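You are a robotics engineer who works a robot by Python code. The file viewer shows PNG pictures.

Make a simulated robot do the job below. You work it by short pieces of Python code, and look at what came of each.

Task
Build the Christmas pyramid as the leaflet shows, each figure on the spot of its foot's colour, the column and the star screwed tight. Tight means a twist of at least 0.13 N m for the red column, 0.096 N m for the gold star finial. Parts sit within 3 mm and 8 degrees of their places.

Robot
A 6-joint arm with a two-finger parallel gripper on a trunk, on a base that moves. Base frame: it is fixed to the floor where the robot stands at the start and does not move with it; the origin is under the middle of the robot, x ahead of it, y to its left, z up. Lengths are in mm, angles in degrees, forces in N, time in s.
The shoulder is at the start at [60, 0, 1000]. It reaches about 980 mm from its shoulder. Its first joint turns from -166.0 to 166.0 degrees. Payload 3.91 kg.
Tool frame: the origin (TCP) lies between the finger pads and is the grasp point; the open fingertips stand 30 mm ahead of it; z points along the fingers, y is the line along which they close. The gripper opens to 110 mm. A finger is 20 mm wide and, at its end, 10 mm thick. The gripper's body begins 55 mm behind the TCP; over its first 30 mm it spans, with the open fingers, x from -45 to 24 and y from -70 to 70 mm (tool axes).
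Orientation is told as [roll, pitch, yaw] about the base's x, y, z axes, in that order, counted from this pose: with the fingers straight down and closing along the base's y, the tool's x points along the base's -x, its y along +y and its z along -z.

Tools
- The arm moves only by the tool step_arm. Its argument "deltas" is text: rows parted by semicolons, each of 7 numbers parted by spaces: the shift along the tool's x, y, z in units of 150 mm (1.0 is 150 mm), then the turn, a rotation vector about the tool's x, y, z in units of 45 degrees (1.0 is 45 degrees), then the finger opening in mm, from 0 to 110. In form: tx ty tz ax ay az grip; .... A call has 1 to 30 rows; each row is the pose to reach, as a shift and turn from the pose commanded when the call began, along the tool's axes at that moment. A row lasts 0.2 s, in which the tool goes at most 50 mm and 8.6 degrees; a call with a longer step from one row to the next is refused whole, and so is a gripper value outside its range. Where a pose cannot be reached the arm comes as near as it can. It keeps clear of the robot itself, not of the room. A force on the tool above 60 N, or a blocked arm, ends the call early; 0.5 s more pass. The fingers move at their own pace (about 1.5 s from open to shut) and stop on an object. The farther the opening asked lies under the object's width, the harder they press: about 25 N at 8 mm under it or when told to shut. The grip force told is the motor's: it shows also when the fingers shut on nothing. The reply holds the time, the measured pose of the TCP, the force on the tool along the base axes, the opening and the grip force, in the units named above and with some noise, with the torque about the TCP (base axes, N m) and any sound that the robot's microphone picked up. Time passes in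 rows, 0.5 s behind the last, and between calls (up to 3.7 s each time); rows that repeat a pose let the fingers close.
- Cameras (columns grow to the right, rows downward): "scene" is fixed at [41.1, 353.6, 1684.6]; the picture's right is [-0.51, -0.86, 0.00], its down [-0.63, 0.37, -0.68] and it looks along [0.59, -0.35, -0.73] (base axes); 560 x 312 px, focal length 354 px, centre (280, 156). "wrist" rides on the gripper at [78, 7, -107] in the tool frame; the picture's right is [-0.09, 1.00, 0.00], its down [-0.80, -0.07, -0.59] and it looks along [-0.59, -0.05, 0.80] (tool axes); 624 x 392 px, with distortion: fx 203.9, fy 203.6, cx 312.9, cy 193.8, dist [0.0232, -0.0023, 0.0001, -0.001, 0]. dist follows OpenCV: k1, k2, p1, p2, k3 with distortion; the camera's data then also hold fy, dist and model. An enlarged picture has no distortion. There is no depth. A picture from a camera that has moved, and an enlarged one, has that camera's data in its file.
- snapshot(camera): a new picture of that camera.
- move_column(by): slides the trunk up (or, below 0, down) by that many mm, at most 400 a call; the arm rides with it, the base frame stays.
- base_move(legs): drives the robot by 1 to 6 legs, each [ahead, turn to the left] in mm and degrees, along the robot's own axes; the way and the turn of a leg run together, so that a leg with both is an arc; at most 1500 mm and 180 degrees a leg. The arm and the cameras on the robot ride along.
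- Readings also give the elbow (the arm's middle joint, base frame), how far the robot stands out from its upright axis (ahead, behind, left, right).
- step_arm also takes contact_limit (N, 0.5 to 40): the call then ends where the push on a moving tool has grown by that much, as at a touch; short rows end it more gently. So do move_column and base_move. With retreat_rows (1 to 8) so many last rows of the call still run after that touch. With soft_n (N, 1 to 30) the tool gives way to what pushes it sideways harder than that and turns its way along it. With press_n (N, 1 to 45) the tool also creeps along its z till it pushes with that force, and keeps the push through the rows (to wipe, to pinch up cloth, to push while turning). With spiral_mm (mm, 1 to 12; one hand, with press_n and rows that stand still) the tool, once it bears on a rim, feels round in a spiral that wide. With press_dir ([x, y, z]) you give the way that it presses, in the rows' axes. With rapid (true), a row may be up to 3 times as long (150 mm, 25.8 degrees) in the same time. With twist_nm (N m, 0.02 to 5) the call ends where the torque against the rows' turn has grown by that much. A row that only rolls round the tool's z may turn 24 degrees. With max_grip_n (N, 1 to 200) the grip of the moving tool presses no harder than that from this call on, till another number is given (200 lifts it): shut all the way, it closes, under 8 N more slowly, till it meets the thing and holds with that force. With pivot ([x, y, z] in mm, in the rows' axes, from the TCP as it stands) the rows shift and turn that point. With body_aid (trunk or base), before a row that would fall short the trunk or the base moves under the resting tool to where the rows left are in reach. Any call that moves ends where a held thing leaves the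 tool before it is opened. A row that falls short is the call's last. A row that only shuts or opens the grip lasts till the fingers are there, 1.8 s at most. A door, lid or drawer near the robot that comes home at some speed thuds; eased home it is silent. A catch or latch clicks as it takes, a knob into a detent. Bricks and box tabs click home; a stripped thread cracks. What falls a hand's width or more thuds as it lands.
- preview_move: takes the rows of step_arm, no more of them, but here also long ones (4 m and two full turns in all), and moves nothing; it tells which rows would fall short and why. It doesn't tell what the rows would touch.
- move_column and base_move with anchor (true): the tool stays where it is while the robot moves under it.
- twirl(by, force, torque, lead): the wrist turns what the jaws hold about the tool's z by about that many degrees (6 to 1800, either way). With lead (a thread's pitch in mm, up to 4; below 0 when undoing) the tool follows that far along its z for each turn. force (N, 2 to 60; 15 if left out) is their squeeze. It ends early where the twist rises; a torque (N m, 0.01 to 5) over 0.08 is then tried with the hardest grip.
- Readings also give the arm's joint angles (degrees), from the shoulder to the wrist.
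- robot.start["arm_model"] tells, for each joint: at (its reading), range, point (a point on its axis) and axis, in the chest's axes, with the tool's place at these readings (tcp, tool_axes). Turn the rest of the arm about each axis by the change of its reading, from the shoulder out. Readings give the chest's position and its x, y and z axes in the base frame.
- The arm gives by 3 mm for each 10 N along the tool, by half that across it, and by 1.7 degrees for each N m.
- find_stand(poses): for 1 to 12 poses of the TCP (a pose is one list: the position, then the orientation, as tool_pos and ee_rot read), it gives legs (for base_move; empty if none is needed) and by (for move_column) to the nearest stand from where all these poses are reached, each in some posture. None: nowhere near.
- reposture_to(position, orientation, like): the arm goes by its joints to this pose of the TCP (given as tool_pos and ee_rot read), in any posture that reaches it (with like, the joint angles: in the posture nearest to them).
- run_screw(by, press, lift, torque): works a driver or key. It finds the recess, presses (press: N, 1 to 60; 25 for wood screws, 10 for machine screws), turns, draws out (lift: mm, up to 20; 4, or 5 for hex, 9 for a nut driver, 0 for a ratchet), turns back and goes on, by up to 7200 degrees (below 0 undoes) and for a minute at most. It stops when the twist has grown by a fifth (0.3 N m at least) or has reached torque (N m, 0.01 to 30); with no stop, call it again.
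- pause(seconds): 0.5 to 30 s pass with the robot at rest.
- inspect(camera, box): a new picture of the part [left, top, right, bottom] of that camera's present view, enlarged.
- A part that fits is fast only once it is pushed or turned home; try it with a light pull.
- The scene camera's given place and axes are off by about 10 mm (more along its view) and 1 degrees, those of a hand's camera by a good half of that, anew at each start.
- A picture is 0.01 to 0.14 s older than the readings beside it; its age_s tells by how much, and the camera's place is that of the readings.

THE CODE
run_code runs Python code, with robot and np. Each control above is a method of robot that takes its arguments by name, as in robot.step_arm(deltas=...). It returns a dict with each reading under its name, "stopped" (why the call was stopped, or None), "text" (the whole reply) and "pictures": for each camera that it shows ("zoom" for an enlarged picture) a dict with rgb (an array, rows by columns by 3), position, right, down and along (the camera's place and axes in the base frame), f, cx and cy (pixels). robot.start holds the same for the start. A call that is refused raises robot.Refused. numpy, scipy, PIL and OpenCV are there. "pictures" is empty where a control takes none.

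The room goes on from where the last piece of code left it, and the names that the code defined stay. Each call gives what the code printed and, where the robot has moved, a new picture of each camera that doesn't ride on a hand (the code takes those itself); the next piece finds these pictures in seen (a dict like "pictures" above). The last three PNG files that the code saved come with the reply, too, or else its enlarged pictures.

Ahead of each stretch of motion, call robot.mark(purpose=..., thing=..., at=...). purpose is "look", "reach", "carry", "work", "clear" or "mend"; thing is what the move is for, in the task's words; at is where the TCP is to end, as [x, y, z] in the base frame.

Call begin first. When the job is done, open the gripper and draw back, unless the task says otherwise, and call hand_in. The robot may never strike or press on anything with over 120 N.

Request:
begin()

```text
The code runs in /workdir/runs/start0.
time_s: 0.0
tool_pos: [344.4, -257.7, 1025.8]
ee_rot: [0.0, -0.1, 0.0]
contact_force: [-0.6, 0.2, -0.1]
torque: [-0.02, -0.03, 0.01]
gripper_width: 110.1
grip_force: 0.0
joint angles: [42.2, 1.9, 0.0, 120.7, 0.0, 57.5, -42.2]
elbow: [99.5, -33.5, 1399.4]
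trunk travel left (down, up): [-425.0, 185.0]
robot x, y, heading: [1.8, -0.7, -0.1]
stands out: [402.0, 260.0, 263.0, 327.0]
chest position: [-0.4, 1.0, 999.7]
chest axes: [[1.0, 0.0001, 0.0], [-0.0001, 1.0, 0.0], [0.0, 0.0, 1.0]]
at 0 s; pictures: scene
```

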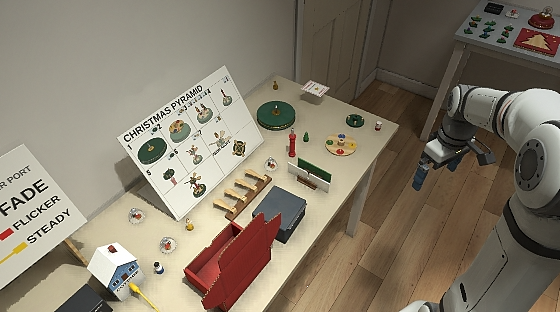

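```python
import json
from PIL import Image
print(robot.start.keys())
print(robot.start['arm_model'])
for k,v in robot.start['pictures'].items():
    print(k,{a:b for a,b in v.items() if a!='rgb'})
def save(r,name,key=None,scale=1):
    p=r['pictures']
    if key is None: key=list(p.keys())[0]
    im=Image.fromarray(p[key]['rgb'])
    if scale!=1: im=im.resize((int(im.width*scale),int(im.height*scale)),Image.LANCZOS)
    im.save(name); return p[key]
r=robot.inspect(camera='scene',box=[110,60,275,225]); z1=save(r,'a.png'); print(z1['rgb'].shape,{a:b for a,b in z1.items() if a!='rgb'})
r=robot.inspect(camera='scene',box=[245,70,405,200]); z2=save(r,'b.png')
r=robot.snapshot(camera='wrist'); w=save(r,'c.png',scale=2)
print({a:b for a,b in w.items() if a!='rgb'})
```

```text
dict_keys(['stopped', 'text', 'time_s', 'tool_pos', 'ee_rot', 'contact_force', 'torque', 'gripper_width', 'grip_force', 'joint angles', 'elbow', 'trunk travel left (down, up)', 'robot x, y, heading', 'stands out', 'chest position', 'chest axes', 'pictures', 'arm_model'])
{'at': [42.19, 1.87, 0.0, 120.67, -0.01, 57.45, -42.19], 'range': [[-164.0, 164.0], [-84.0, 118.0], [0.0, 0.0], [2.0, 147.0], [-164.0, 164.0], [-115.0, 115.0], [-172.0, 172.0]], 'point': [[60.0, 0.0, -159.8], [60.0, 0.0, 0.2], [62.9, -2.6, 120.1], [97.6, -34.1, 398.7], [186.6, -114.8, 366.9], [343.8, -257.2, 231.5], [343.8, -257.2, 161.5]], 'axis': [[0.0, 0.0, -1.0], [0.6715, 0.741, 0.0], [0.0, 0.0, 0.0], [0.6715, 0.741, 0.0], [0.6246, -0.5661, -0.5379], [0.6715, 0.741, -0.0001], [0.0, -0.0001, -1.0]], 'slides': [False, False, False, False, False, False, False], 'tcp': [343.8, -257.3, 26.5], 'tool_axes': [[-1.0, -0.0001, 0.0], [-0.0001, 1.0, -0.0001], [0.0, -0.0001, -1.0]]}
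scene {'position': array([  41.1,  353.6, 1684.6]), 'right': array([-0.5054, -0.8629,  0.    ]), 'down': array([-0.6291,  0.3685, -0.6844]), 'along': array([ 0.5905, -0.3459, -0.7291]), 'f': 353.7, 'cx': 280.0, 'cy': 156.0, 'age_s': 0.033}
wrist {'position': array([ 266. , -250.8, 1132.3]), 'right': array([ 0.0886,  0.996 , -0.001 ]), 'down': array([ 0.8006, -0.0707,  0.5949]), 'along': array([ 0.5925, -0.0535, -0.8037]), 'f': 203.9, 'cx': 312.9, 'cy': 193.8, 'fy': 203.6, 'dist': array([ 0.0232, -0.0023,  0.0001, -0.001 ,  0.    ]), 'model': 'radial', 'age_s': 0.026}
(312, 560, 3) {'position': array([  41.1,  353.6, 1684.6]), 'right': array([-0.5054, -0.8629,  0.    ]), 'down': array([-0.6291,  0.3685, -0.6844]), 'along': array([ 0.5905, -0.3459, -0.7291]), 'f': 668.9, 'cx': 445.5, 'cy': 181.5, 'age_s': 0.033}
{'position': array([ 266. , -250.8, 1132.3]), 'right': array([ 0.0886,  0.996 , -0.001 ]), 'down': array([ 0.8006, -0.0707,  0.5949]), 'along': array([ 0.5925, -0.0535, -0.8037]), 'f': 203.9, 'cx': 312.9, 'cy': 193.8, 'fy': 203.6, 'dist': array([ 0.0232, -0.0023,  0.0001, -0.001 ,  0.    ]), 'model': 'radial', 'age_s': 0.026}
at 0 s; pictures: a.png, b.png, c.png
```

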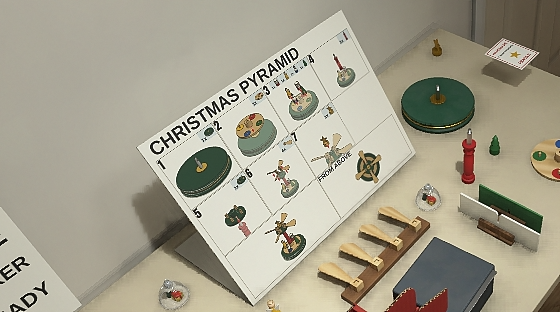

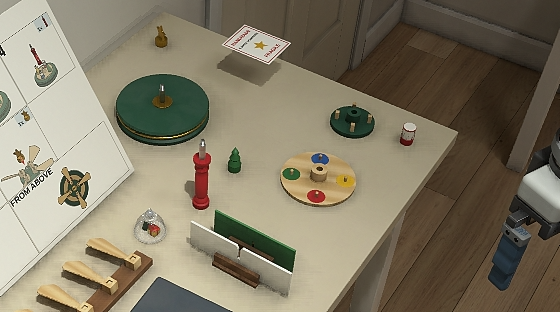

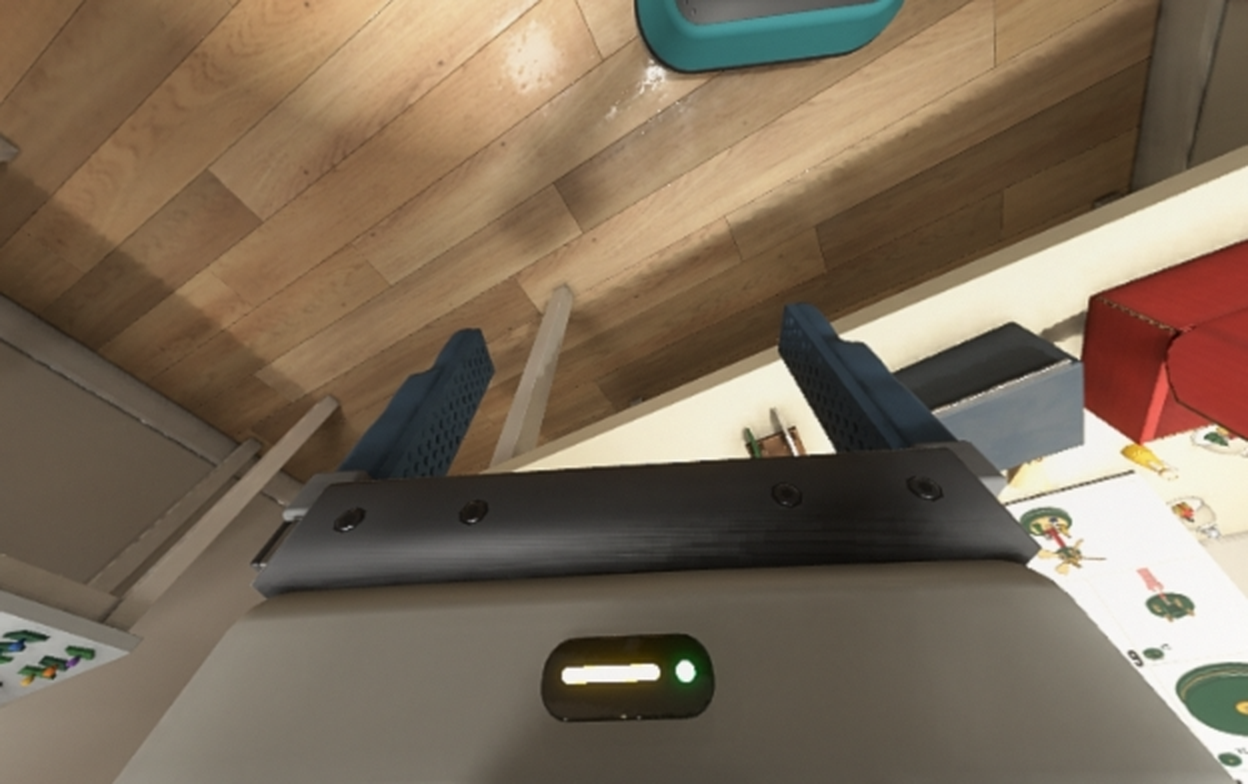

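```python
import cv2
S=robot.start['pictures']['scene']
def mosaic(cam,box,k=6):
    # tile zooms into a k-times image of box
    l,t,r_,b=box
    W,H=(560,312) if cam=='scene' else (624,392)
    out=np.zeros((int((b-t)*k),int((r_-l)*k),3),np.float32); wt=np.zeros(out.shape[:2],np.float32)
    tw,th=W/k,H/k
    nx=max(1,int(np.ceil((r_-l-4)/(tw-4)))); ny=max(1,int(np.ceil((b-t-4)/(th-4))))
    for cy in (np.linspace(t+th/2,b-th/2,ny) if ny>1 else [(t+b)/2]):
        for cx in (np.linspace(l+tw/2,r_-tw/2,nx) if nx>1 else [(l+r_)/2]):
            z=robot.inspect(camera=cam,box=[cx-tw/2,cy-th/2,cx+tw/2,cy+th/2])['pictures']['zoom']
            f0=353.7; c0=(280,156)
            s=f0*k/z['f']
            M=np.array([[s,0,(c0[0]-l)*k-s*z['cx']],[0,s,(c0[1]-t)*k-s*z['cy']]])
            im=cv2.warpAffine(z['rgb'].astype(np.float32),M,(out.shape[1],out.shape[0]))
            m=cv2.warpAffine(np.ones(z['rgb'].shape[:2],np.float32),M,(out.shape[1],out.shape[0]))
            out+=im; wt+=m
    return np.clip(out/np.maximum(wt,1e-3)[...,None],0,255).astype(np.uint8)
m1=mosaic('scene',[110,60,275,225]); Image.fromarray(m1).save('a.png')
m2=mosaic('scene',[240,70,405,205]); Image.fromarray(m2).save('b.png')
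m3=mosaic('scene',[110,150,310,312]); Image.fromarray(m3).save('c.png')
```

```text
at 0 s; pictures: a.png, b.png, c.png
```

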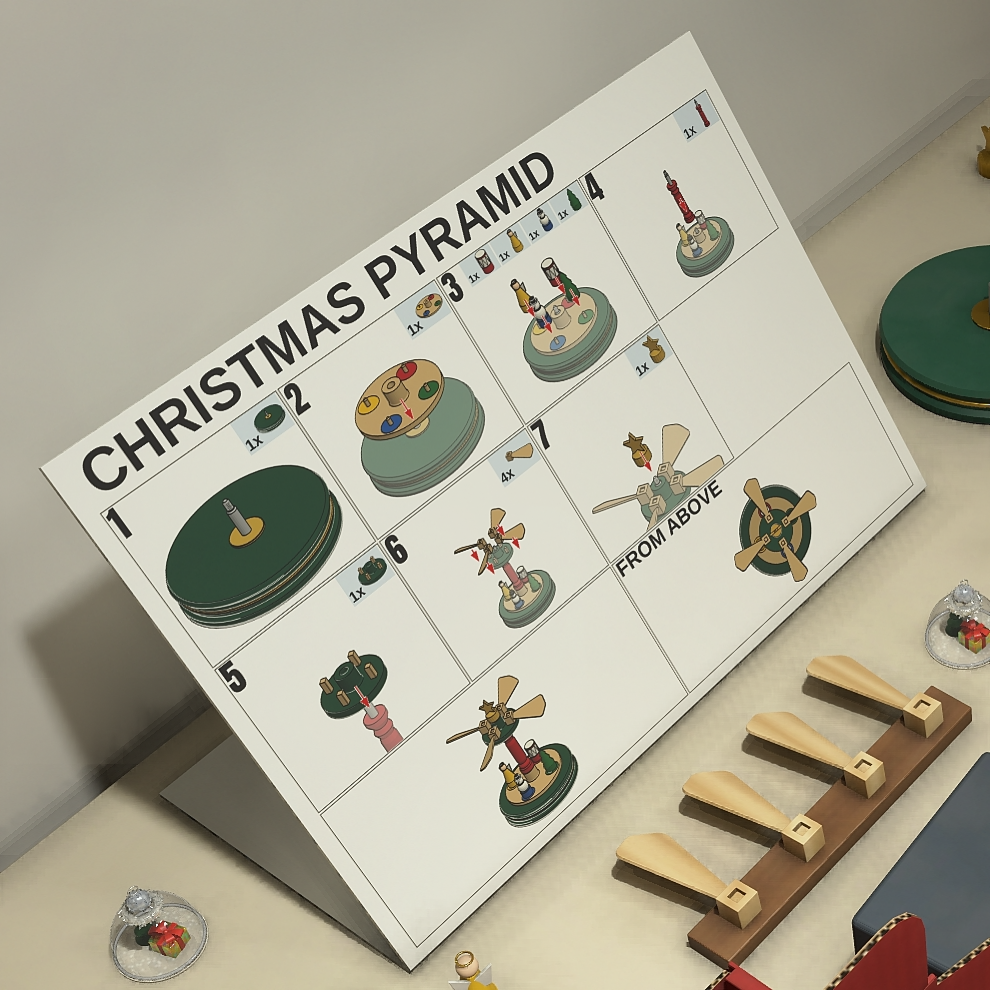

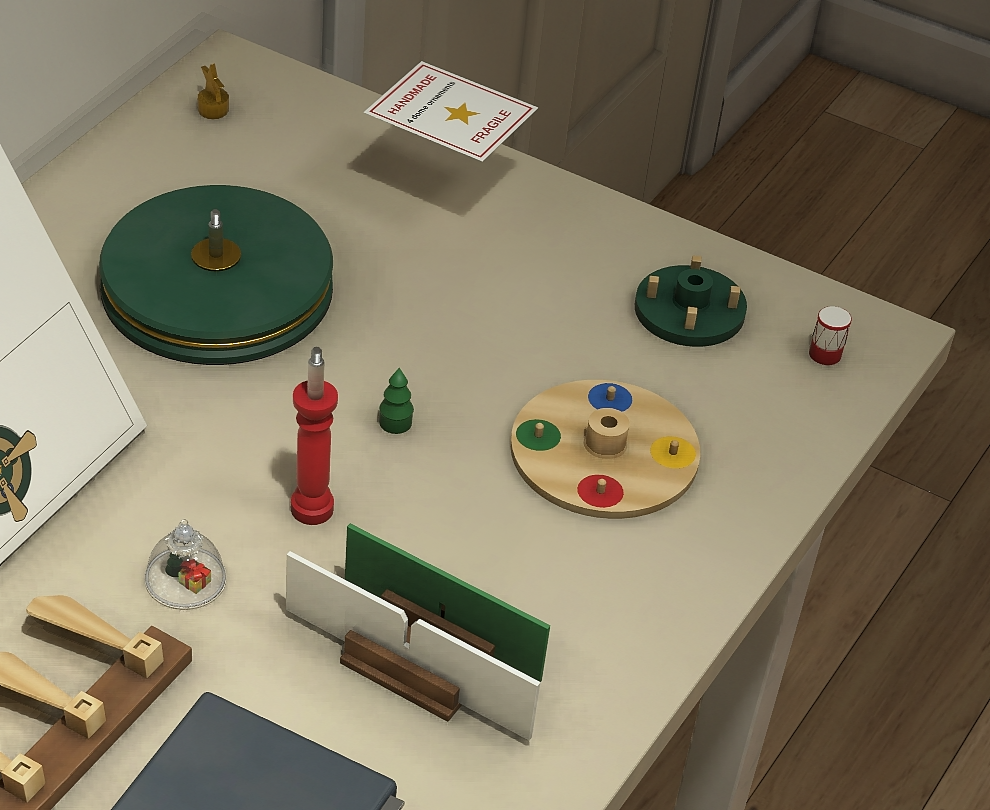

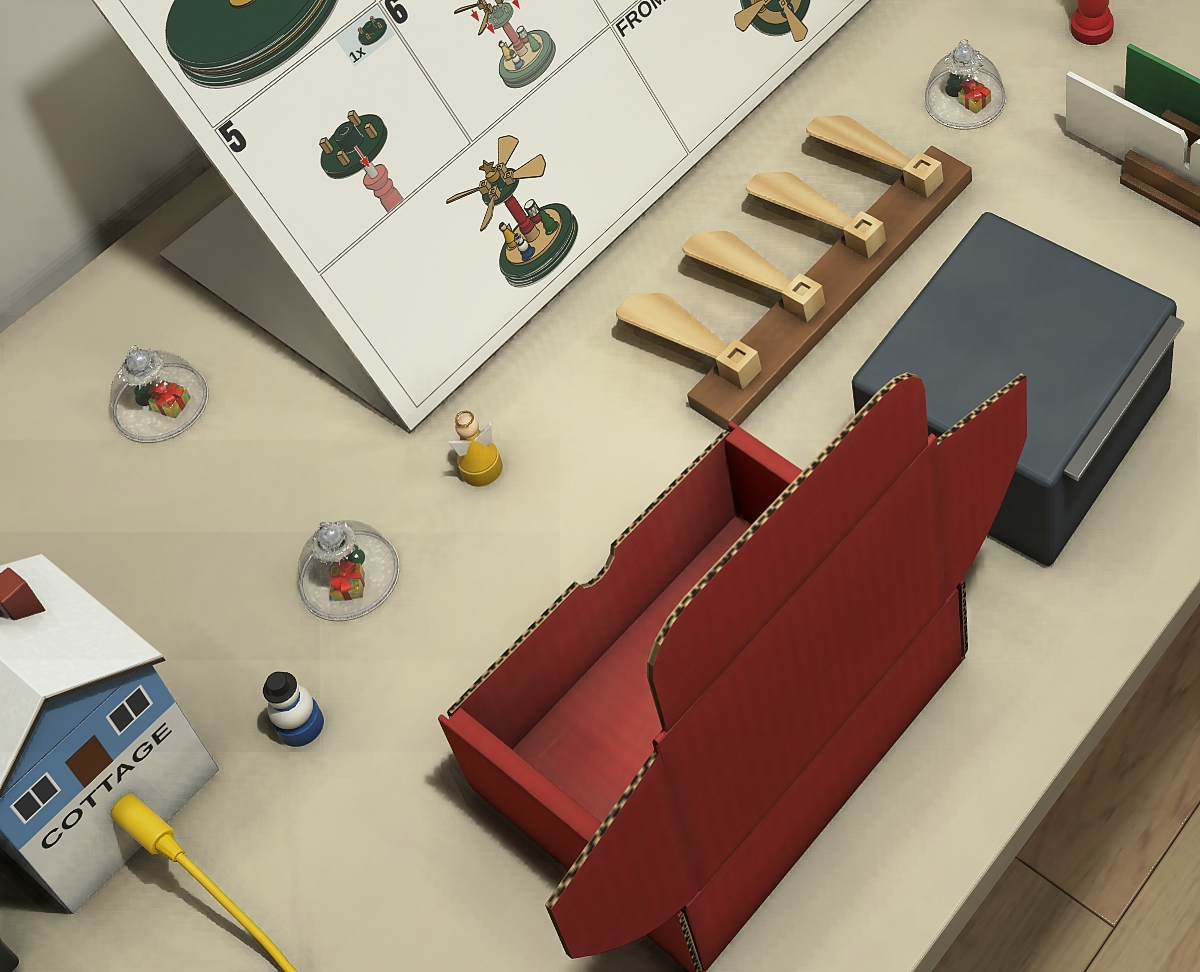

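```python
src=np.float32([[40,467],[689,31],[925,491],[411,971]])
Wd,Hd=1800,1500
H=cv2.getPerspectiveTransform(src,np.float32([[0,0],[Wd,0],[Wd,Hd],[0,Hd]]))
acc=np.mean([mosaic('scene',[110,60,275,225]).astype(float) for i in range(3)],0).astype(np.uint8)
lf=cv2.warpPerspective(acc,H,(Wd,Hd),flags=cv2.INTER_CUBIC)
Image.fromarray(lf[150:650]).save('a.png')
Image.fromarray(lf[550:1500]).save('b.png')
```

```text
at 0 s; pictures: a.png, b.png
```

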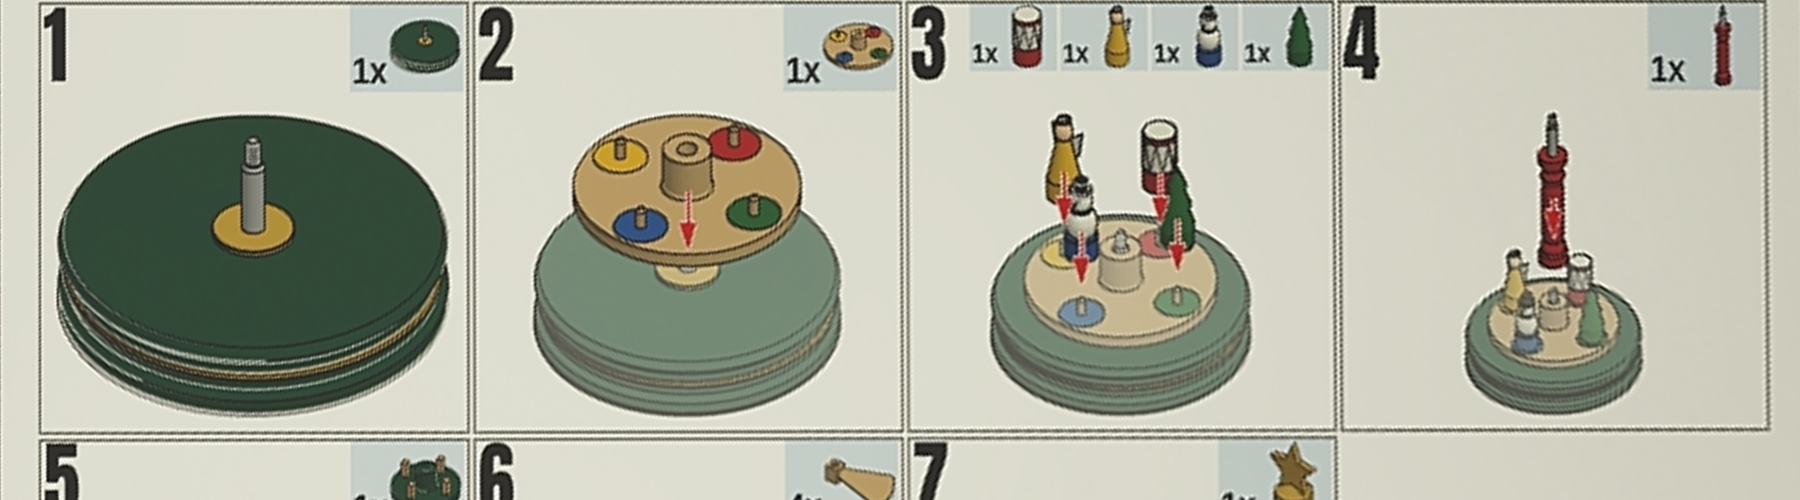

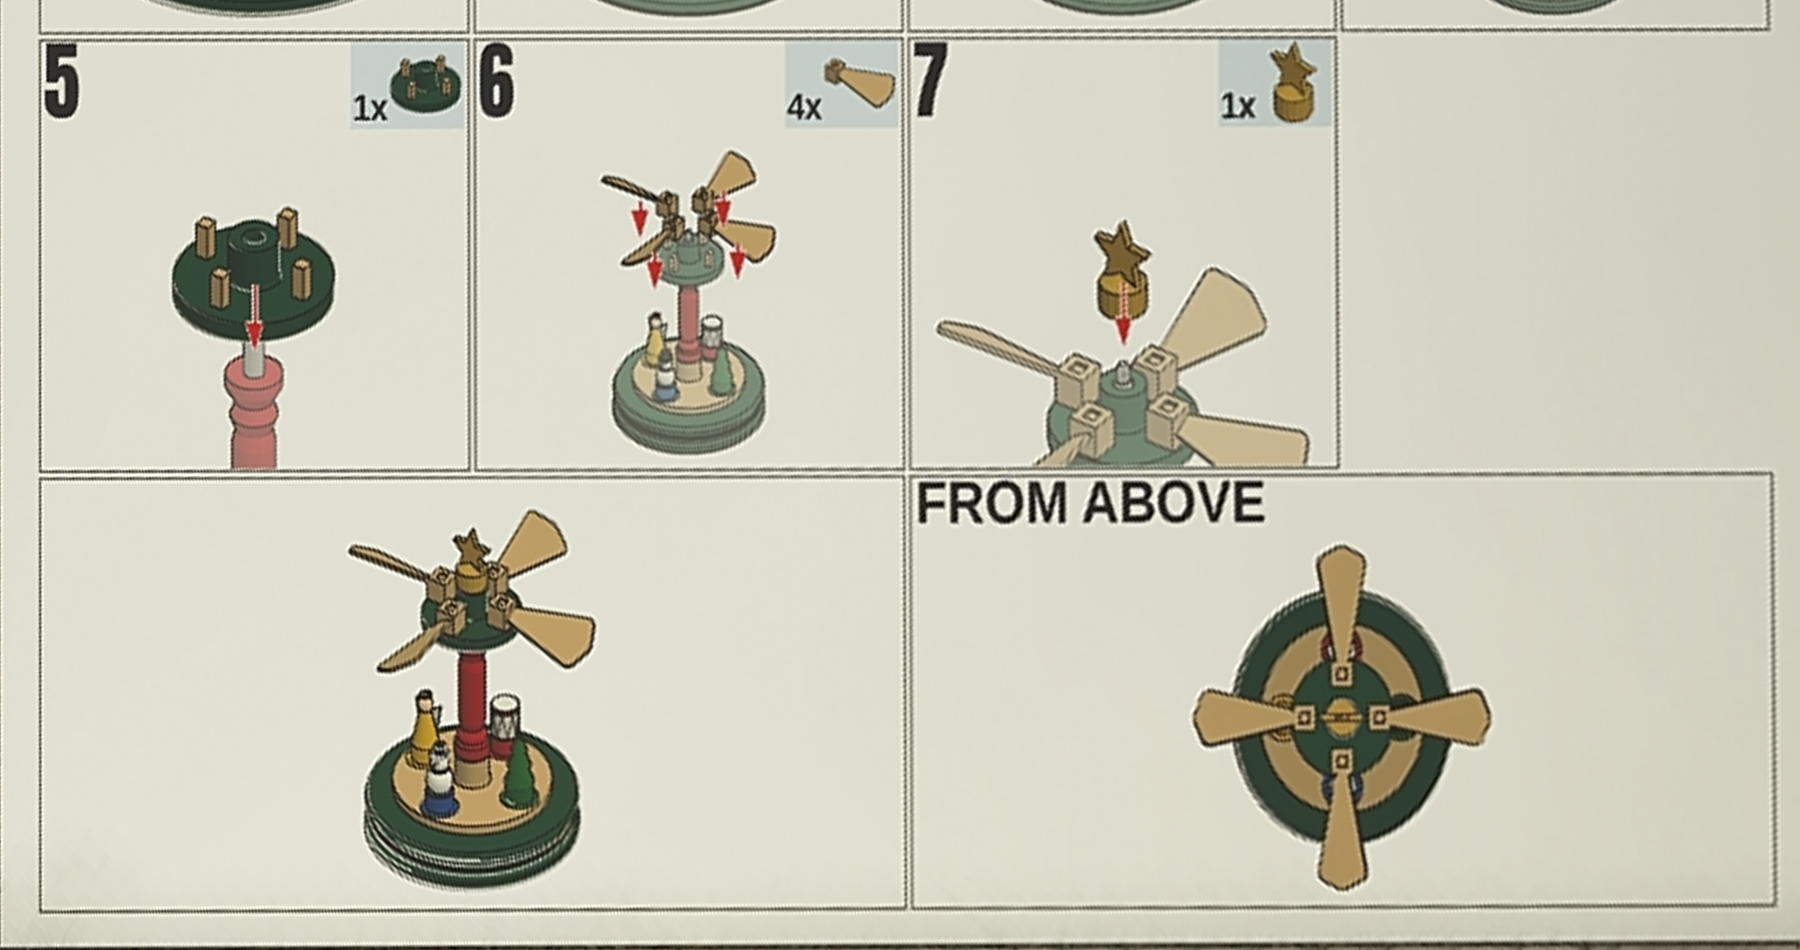

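```python
from scipy.spatial.transform import Rotation as Rot
def ray(p,u,v):
    if 'dist' in p and p.get('dist') is not None:
        K=np.array([[p['f'],0,p['cx']],[0,p['fy'],p['cy']],[0,0,1]])
        x,y=cv2.undistortPoints(np.array([[[u,v]]],float),K,np.array(p['dist']))[0,0]
    else:
        x,y=(u-p['cx'])/p['f'],(v-p['cy'])/p.get('fy',p['f'])
    d=np.array(p['along'])+x*np.array(p['right'])+y*np.array(p['down'])
    return np.array(p['position'],float),d/np.linalg.norm(d)
def onz(p,u,v,z):
    o,d=ray(p,u,v); return o+d*(z-o[2])/d[2]
def proj(p,X):
    X=np.atleast_2d(X)-p['position']
    x=X@p['right']/(X@p['along']); y=X@p['down']/(X@p['along'])
    if 'dist' in p and p.get('dist') is not None:
        k1,k2,p1,p2,k3=p['dist']; r2=x*x+y*y; s=1+k1*r2+k2*r2*r2
        x,y=x*s+2*p1*x*y+p2*(r2+2*x*x), y*s+p1*(r2+2*y*y)+2*p2*x*y
    return np.squeeze(np.c_[p['cx']+p['f']*x,p['cy']+p.get('fy',p['f'])*y])
def tri(rays):
    A=np.zeros((3,3));b=np.zeros(3)
    for o,d in rays:
        M=np.eye(3)-np.outer(d,d);A+=M;b+=M@o
    X=np.linalg.solve(A,b)
    return X,[round(float(np.linalg.norm(np.cross(X-o,d))),2) for o,d in rays]
np.set_printoptions(precision=2,suppress=True)
zA=save(robot.inspect(camera='wrist',box=[480,150,624,260]),'a.png',scale=2)
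zB=save(robot.inspect(camera='wrist',box=[340,170,444,240]),'b.png',scale=2)
print({a:b for a,b in zA.items() if a!='rgb'})
```

```text
{'position': array([ 266. , -250.8, 1132.3]), 'right': array([ 0.09,  1.  , -0.  ]), 'down': array([ 0.8 , -0.07,  0.59]), 'along': array([ 0.59, -0.05, -0.8 ]), 'f': 729.3, 'cx': -504.8, 'cy': 154.8, 'age_s': 0.026}
at 0 s; pictures: a.png, b.png
```

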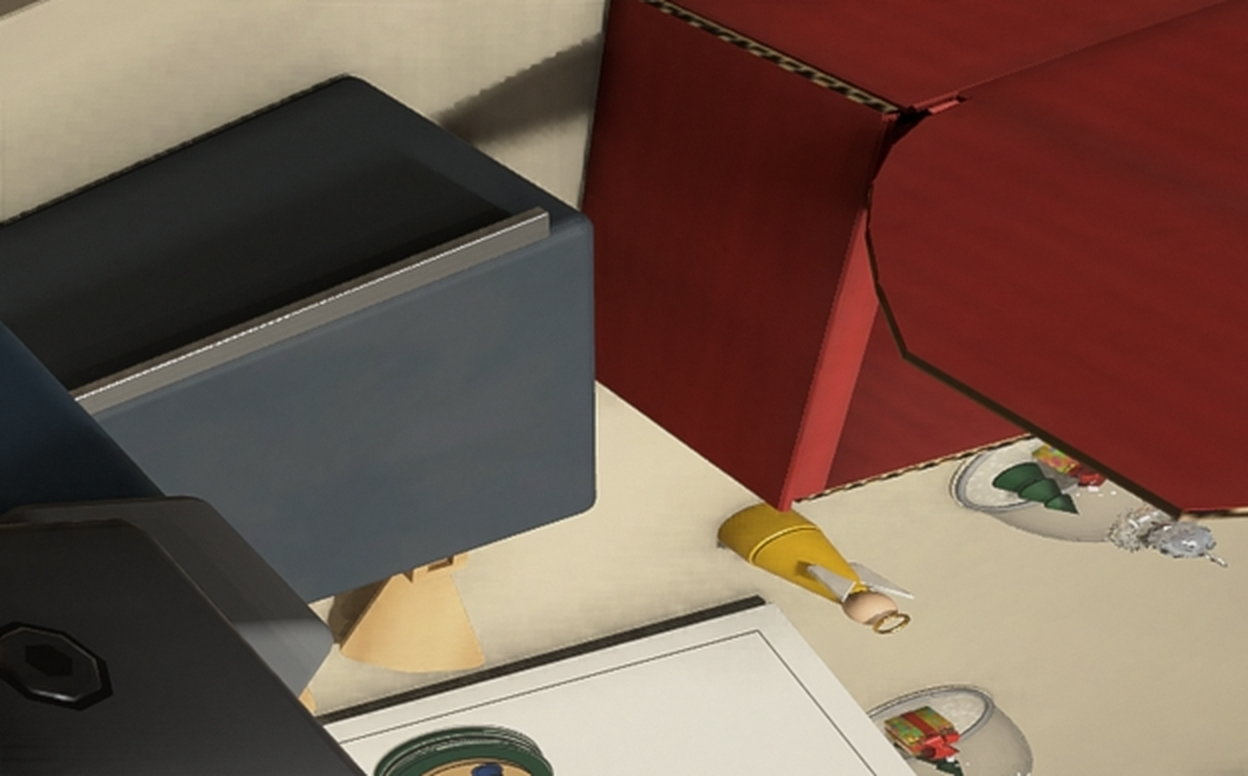

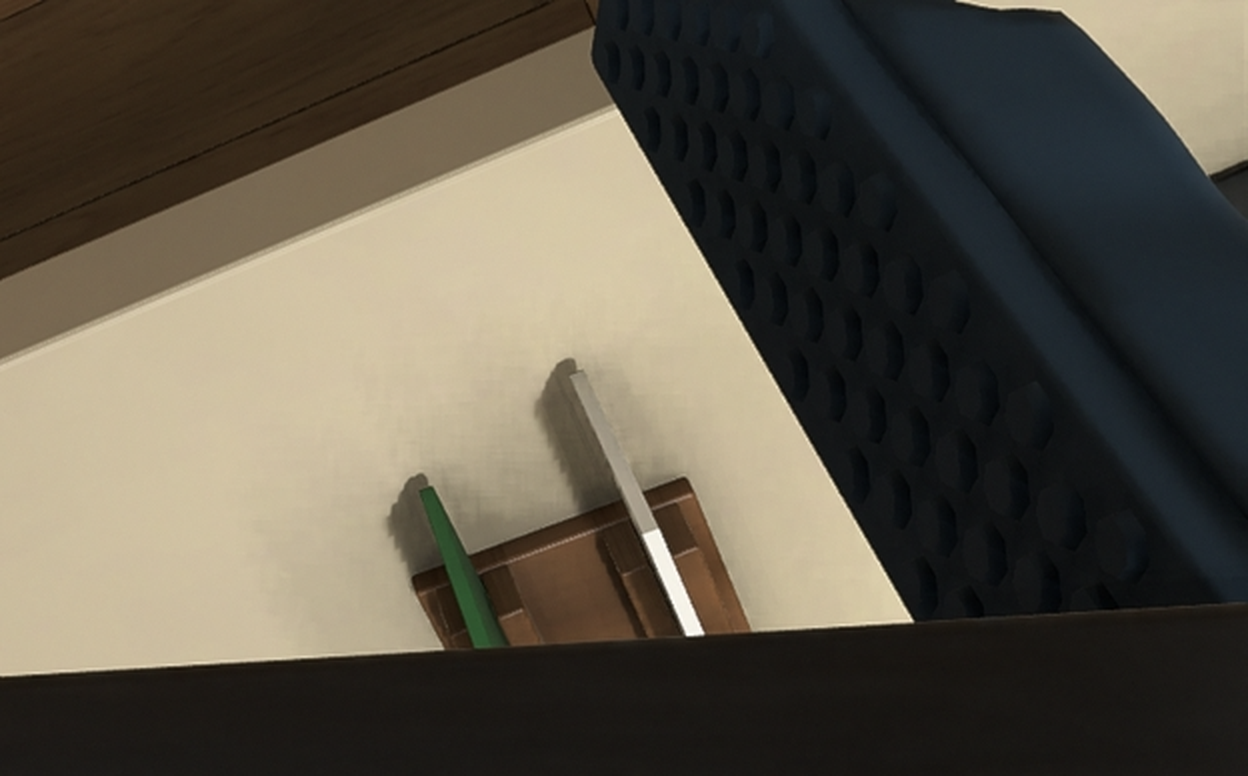

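```python
def s1(u,v): return (110+u/6,60+v/6)
def s2(u,v): return (240+u/6,70+v/6)
def s3(u,v): return (110+u/6,150+v/6)
pairs={'halo':(s3(465,417),zA,(891,621)),'leafcorner':(s3(410,431),zA,(763,597)),'boxbot':(s3(1049,565),zA,(347,75)),'boxtop_far':(s3(853,382),zA,(594,505)),'whitebot':(s2(531,738),zB,(576,372)),'whitetop':(s2(540,683),zB,(650,533)),'handle':(s3(1078,478),zA,(543,208)),'rackcorner':(s2(453,717),zB,(686,478))}
for k,(a,z,b) in pairs.items():
    print(k,tri([ray(S,*a),ray(z,b[0]/2,b[1]/2)]))
```

```text
halo (array([656.66, 298.62, 828.26]), [2.27, 2.27])
leafcorner (array([693.32, 322.15, 786.36]), [2.83, 2.83])
boxbot (array([471.28,  87.41, 786.58]), [3.82, 3.82])
boxtop_far (array([563.54, 138.18, 857.8 ]), [3.0, 3.0])
whitebot (array([ 548.09, -119.01,  798.35]), [2.65, 2.65])
whitetop (array([ 548.02, -119.33,  843.29]), [2.15, 2.15])
handle (array([466.7 ,  75.29, 858.45]), [2.87, 2.87])
rackcorner (array([580.93, -92.7 , 795.55]), [1.87, 1.87])
at 0 s; pictures: none, as the robot has not moved
```

```python
T0=788
pts={'base_top':(s2(216,261),T0+28),'star':(s2(213,108),T0),'hub':(s2(691,310),T0),'drum':(s2(826,353),T0),'plate':(s2(605,450),T0),'tree':(s2(396,422),T0),'column':(s2(312,509),T0),
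'angel':(s3(481,469),T0),'snow':(s3(301,728),T0),'b1':(s3(737,354),T0+28),'b2':(s3(801,289),T0+28),'b3':(s3(863,226),T0+28),'b4':(s3(922,167),T0+28),
'b1tip':(s3(628,305),T0+25),'b4tip':(s3(815,122),T0+25),
'tablecorner_near':(s2(955,329),T0),'tablecorner_far':(s2(215,32),T0),'tableedge':(s3(915,970),T0),'tableedge2':(s2(607,808),T0),
'leafL':(s1(411,971),T0),'leafR':(s1(925,491),T0),'card':(s2(452,110),T0+40),'dome':(s2(186,575),T0),'dome2':(s3(348,572),T0),'dome3':(s3(158,396),T0),
'redbox_a':(s3(440,718),T0+70),'redbox_b':(s3(732,425),T0+70),'cottage':(s3(218,768),T0)}
for k,(a,z) in pts.items(): print(k,onz(S,*a,z))
def rad(a,b,z): return np.linalg.norm(onz(S,*a,z)-onz(S,*b,z))
print('base dia',rad(s2(100,261),s2(333,261),T0+28),'plate',rad(s2(512,445),s2(700,445),T0+6),'hub',rad(s2(635,302),s2(747,302),T0+8))
def height(a,b,z=T0):
    P=onz(S,*a,z); o,d=ray(S,*b); t=((P-o)[:2]@d[:2])/(d[:2]@d[:2]); return (o+t*d)[2]-z
print('col h',height(s2(312,509),s2(317,350)),'tree',height(s2(396,422),s2(399,368)),'drum',height(s2(826,353),s2(834,317)),'star',height(s2(213,108),s2(213,64)))
print('leaf top',height(s1(411,971),s1(40,467)))
for n,box in [('a.png',[255,70,295,135]),('b.png',[320,105,390,160]),('c.png',[280,120,320,165])]:
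    l,t,r_,b=box
    im=m2[(t-70)*6:(b-70)*6,(l-240)*6:(r_-240)*6]
    Image.fromarray(im).resize((im.shape[1]*3,im.shape[0]*3),Image.BICUBIC).save(n)
```

```text
base_top [ 943.19 -157.22  816.  ]
star [1118.3  -255.27  788.  ]
hub [ 777.36 -410.92  788.  ]
drum [ 702.77 -458.1   788.  ]
plate [ 703.77 -287.07  788.  ]
tree [ 786.85 -192.55  788.  ]
column [ 750.92 -110.7   788.  ]
angel [650.54 300.39 788.  ]
snow [565.16 416.32 788.  ]
b1 [629.77 170.19 816.  ]
b2 [649.3  125.47 816.  ]
b3 [669.24  79.88 816.  ]
b4 [688.6   34.57 816.  ]
b1tip [686.49 204.25 813.  ]
b4tip [748.01  68.44 813.  ]
tablecorner_near [ 678.78 -543.4   788.  ]
tablecorner_far [1198.88 -303.23  788.  ]
tableedge [335.79 230.88 788.  ]
tableedge2 [ 494.74 -130.41  788.  ]
leafL [688.51 322.52 788.  ]
leafR [856.73 -57.88 788.  ]
card [ 986.77 -366.14  828.  ]
dome [743.24 -22.35 788.  ]
dome2 [629.23 373.89 788.  ]
dome3 [772.07 424.79 788.  ]
redbox_a [499.63 360.88 858.  ]
redbox_b [567.09 197.62 858.  ]
cottage [565.5  453.28 788.  ]
base dia 147.4287716053533 plate 111.71984799413801 hub 71.04656408712331
col h 124.63566383188311 tree 44.34795539123422 drum 29.548177675539932 star 37.04702748949228
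leaf top 373.675936431835
at 0 s; pictures: a.png, b.png, c.png
```

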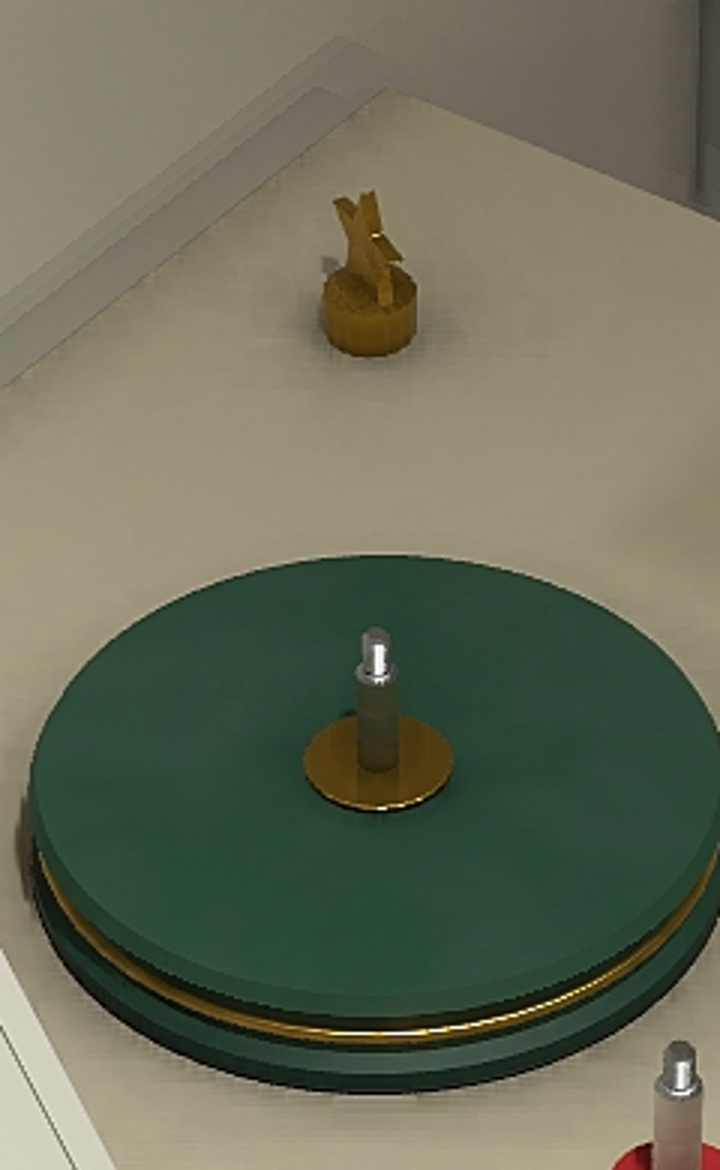

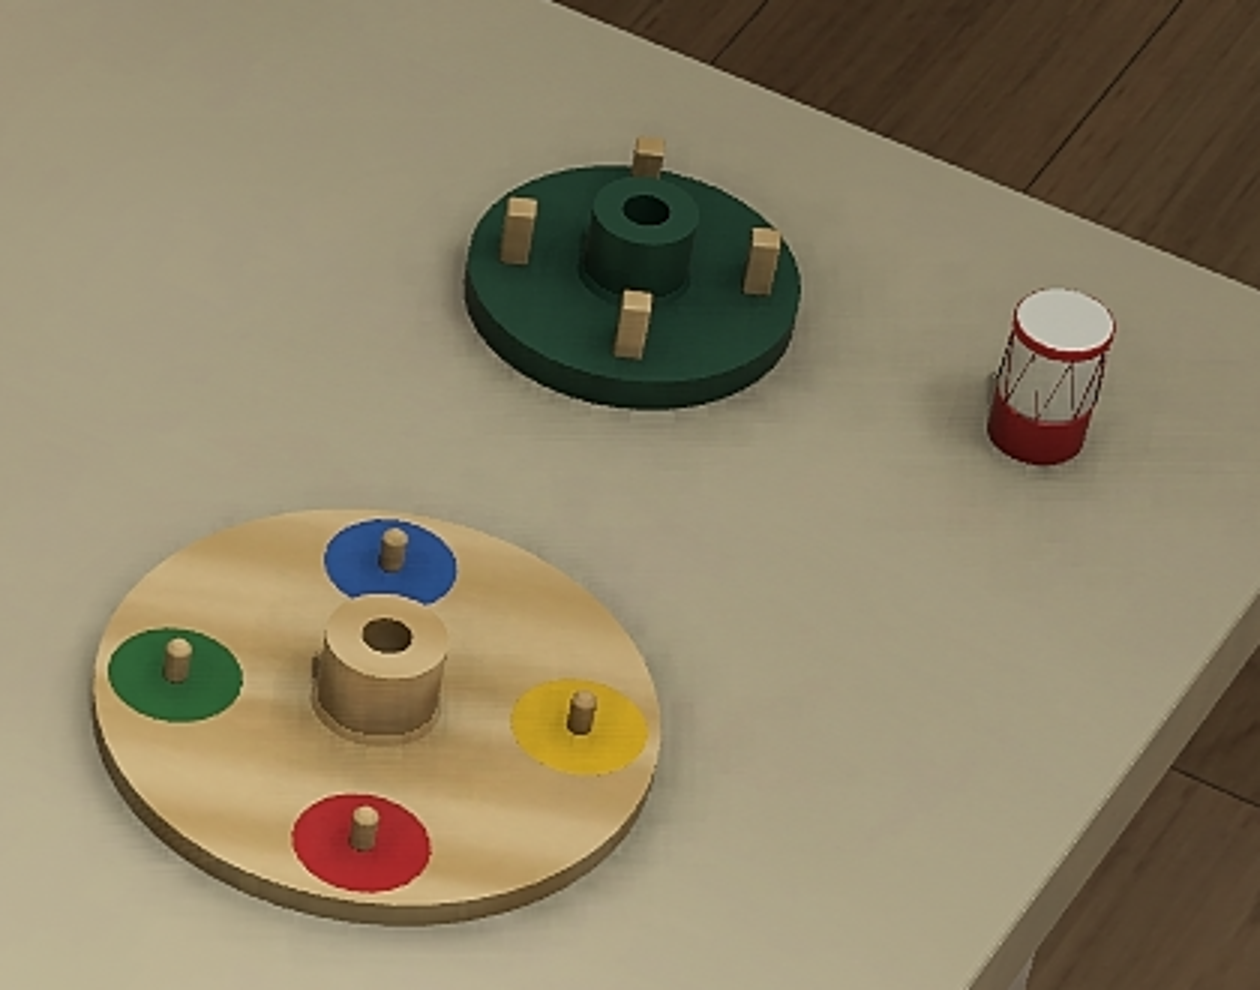

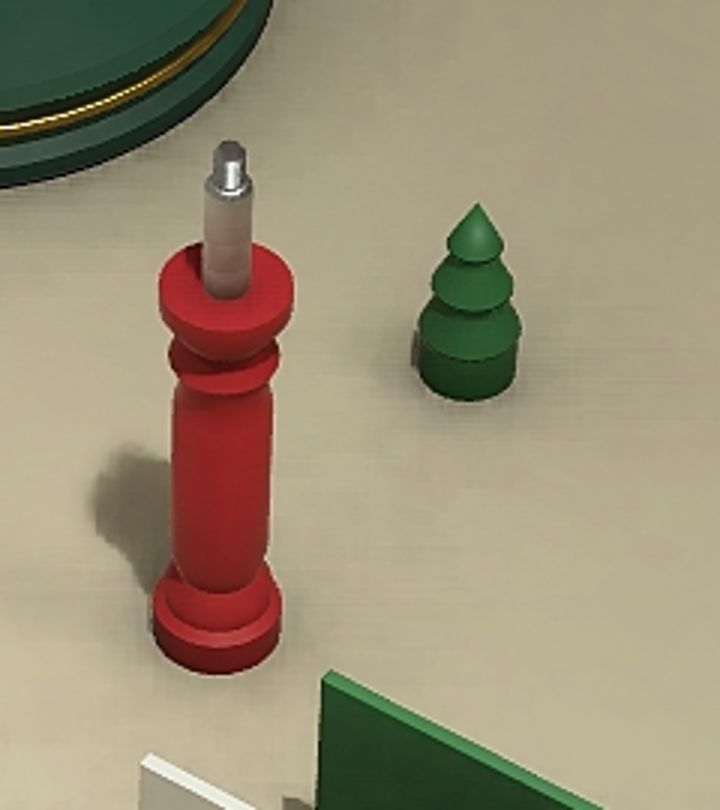

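```python
m4=mosaic('scene',[400,75,560,215]); Image.fromarray(m4).save('a.png')
m5=mosaic('scene',[380,200,560,312]); Image.fromarray(m5).save('b.png')
for k,p in {'TL':s1(40,467),'TR':s1(689,31)}.items():
    o,d=ray(S,*p)
    # leaflet side edge lies in the vertical plane square to its lower edge
    a=onz(S,*s1(411,971),T0); b=onz(S,*s1(925,491),T0); e=(b-a)/np.linalg.norm(b-a)
    P=a if k=='TL' else b
    t=((P-o)@e)/(d@e); print(k,o+t*d)
poses=[[943,-157,850,0,0,0],[943,-157,1050,0,0,0],[1118,-255,820,0,0,0],[703,-458,820,0,0,0],[565,416,820,0,0,45],[650,300,820,0,0,45],[630,170,830,0,0,24]]
for ps in (poses,poses[:2]+poses[3:],poses[:4]):
    r=robot.find_stand(poses=ps); print(r if not isinstance(r,dict) else r.get('text',r))
```

```text
TL [ 828.78  384.55 1046.19]
TR [ 993.88    2.77 1050.08]
legs: [[0.0, -18.4], [474.3, 0.0], [0.0, 18.4]]
by: -200.0
legs: [[0.0, -14.0], [309.2, 0.0], [0.0, 29.0]]
by: 100.0
legs: [[0.0, -15.9], [546.0, 0.0], [0.0, 30.9]]
by: -200.0
at 0 s; pictures: scene, a.png, b.png
```

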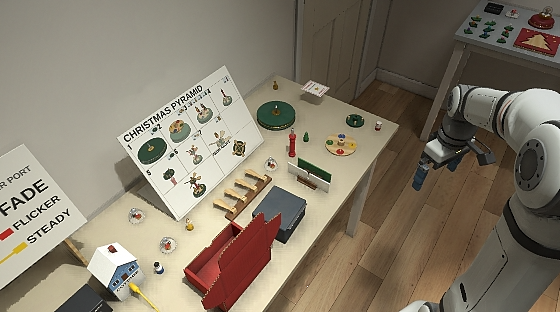

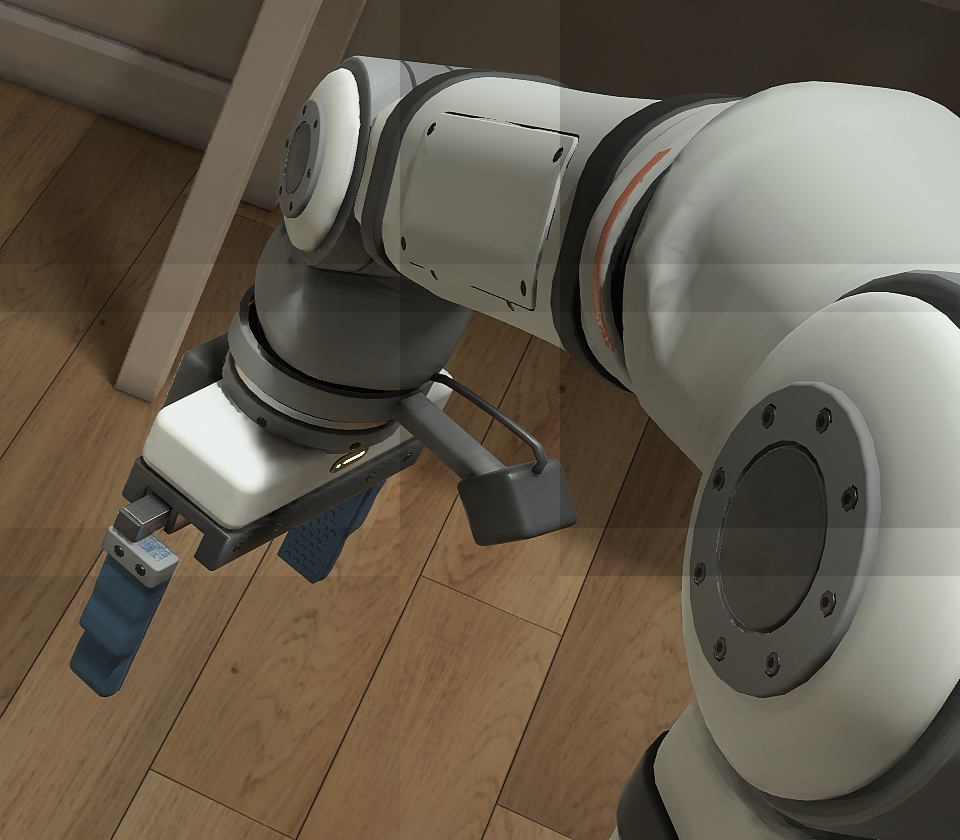

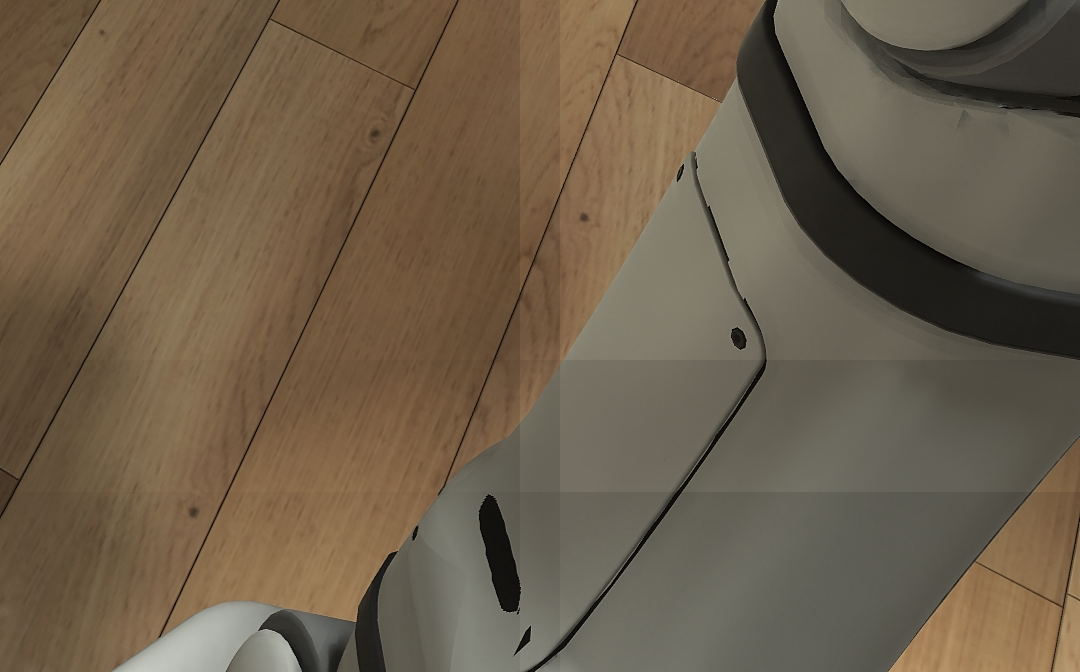

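```python
zC=save(robot.inspect(camera='wrist',box=[290,0,480,110]),'a.png',scale=2)
m6=mosaic('scene',[320,150,413,260]); Image.fromarray(m6).save('b.png')
zD=save(robot.inspect(camera='wrist',box=[200,110,340,250]),'c.png',scale=2)
a=onz(S,*s3(915,970),T0); b=onz(S,*s2(955,329),T0); eA=(a-b)/np.linalg.norm(a-b); eN=np.array([eA[1],-eA[0],0]); print(eA,eN,np.degrees(np.arctan2(eN[1],eN[0])),a@eN)
def NA(P): return np.array([P@eN,P@eA,P[2]])
print('lid flap',tri([ray(S,*s3(908,374)),ray(zA,1180/2,515/2)]), tri([ray(S,*s3(1025,375)),ray(zA,905/2,355/2)]))
```

```text
[-0.41  0.91  0.  ] [0.91 0.41 0.  ] 23.892438244831833 400.5212648455913
lid flap (array([497.84, 139.42, 937.34]), [3.65, 3.65]) (array([476.14,  93.17, 920.25]), [9.26, 9.26])
at 0 s; pictures: a.png, b.png, c.png
```

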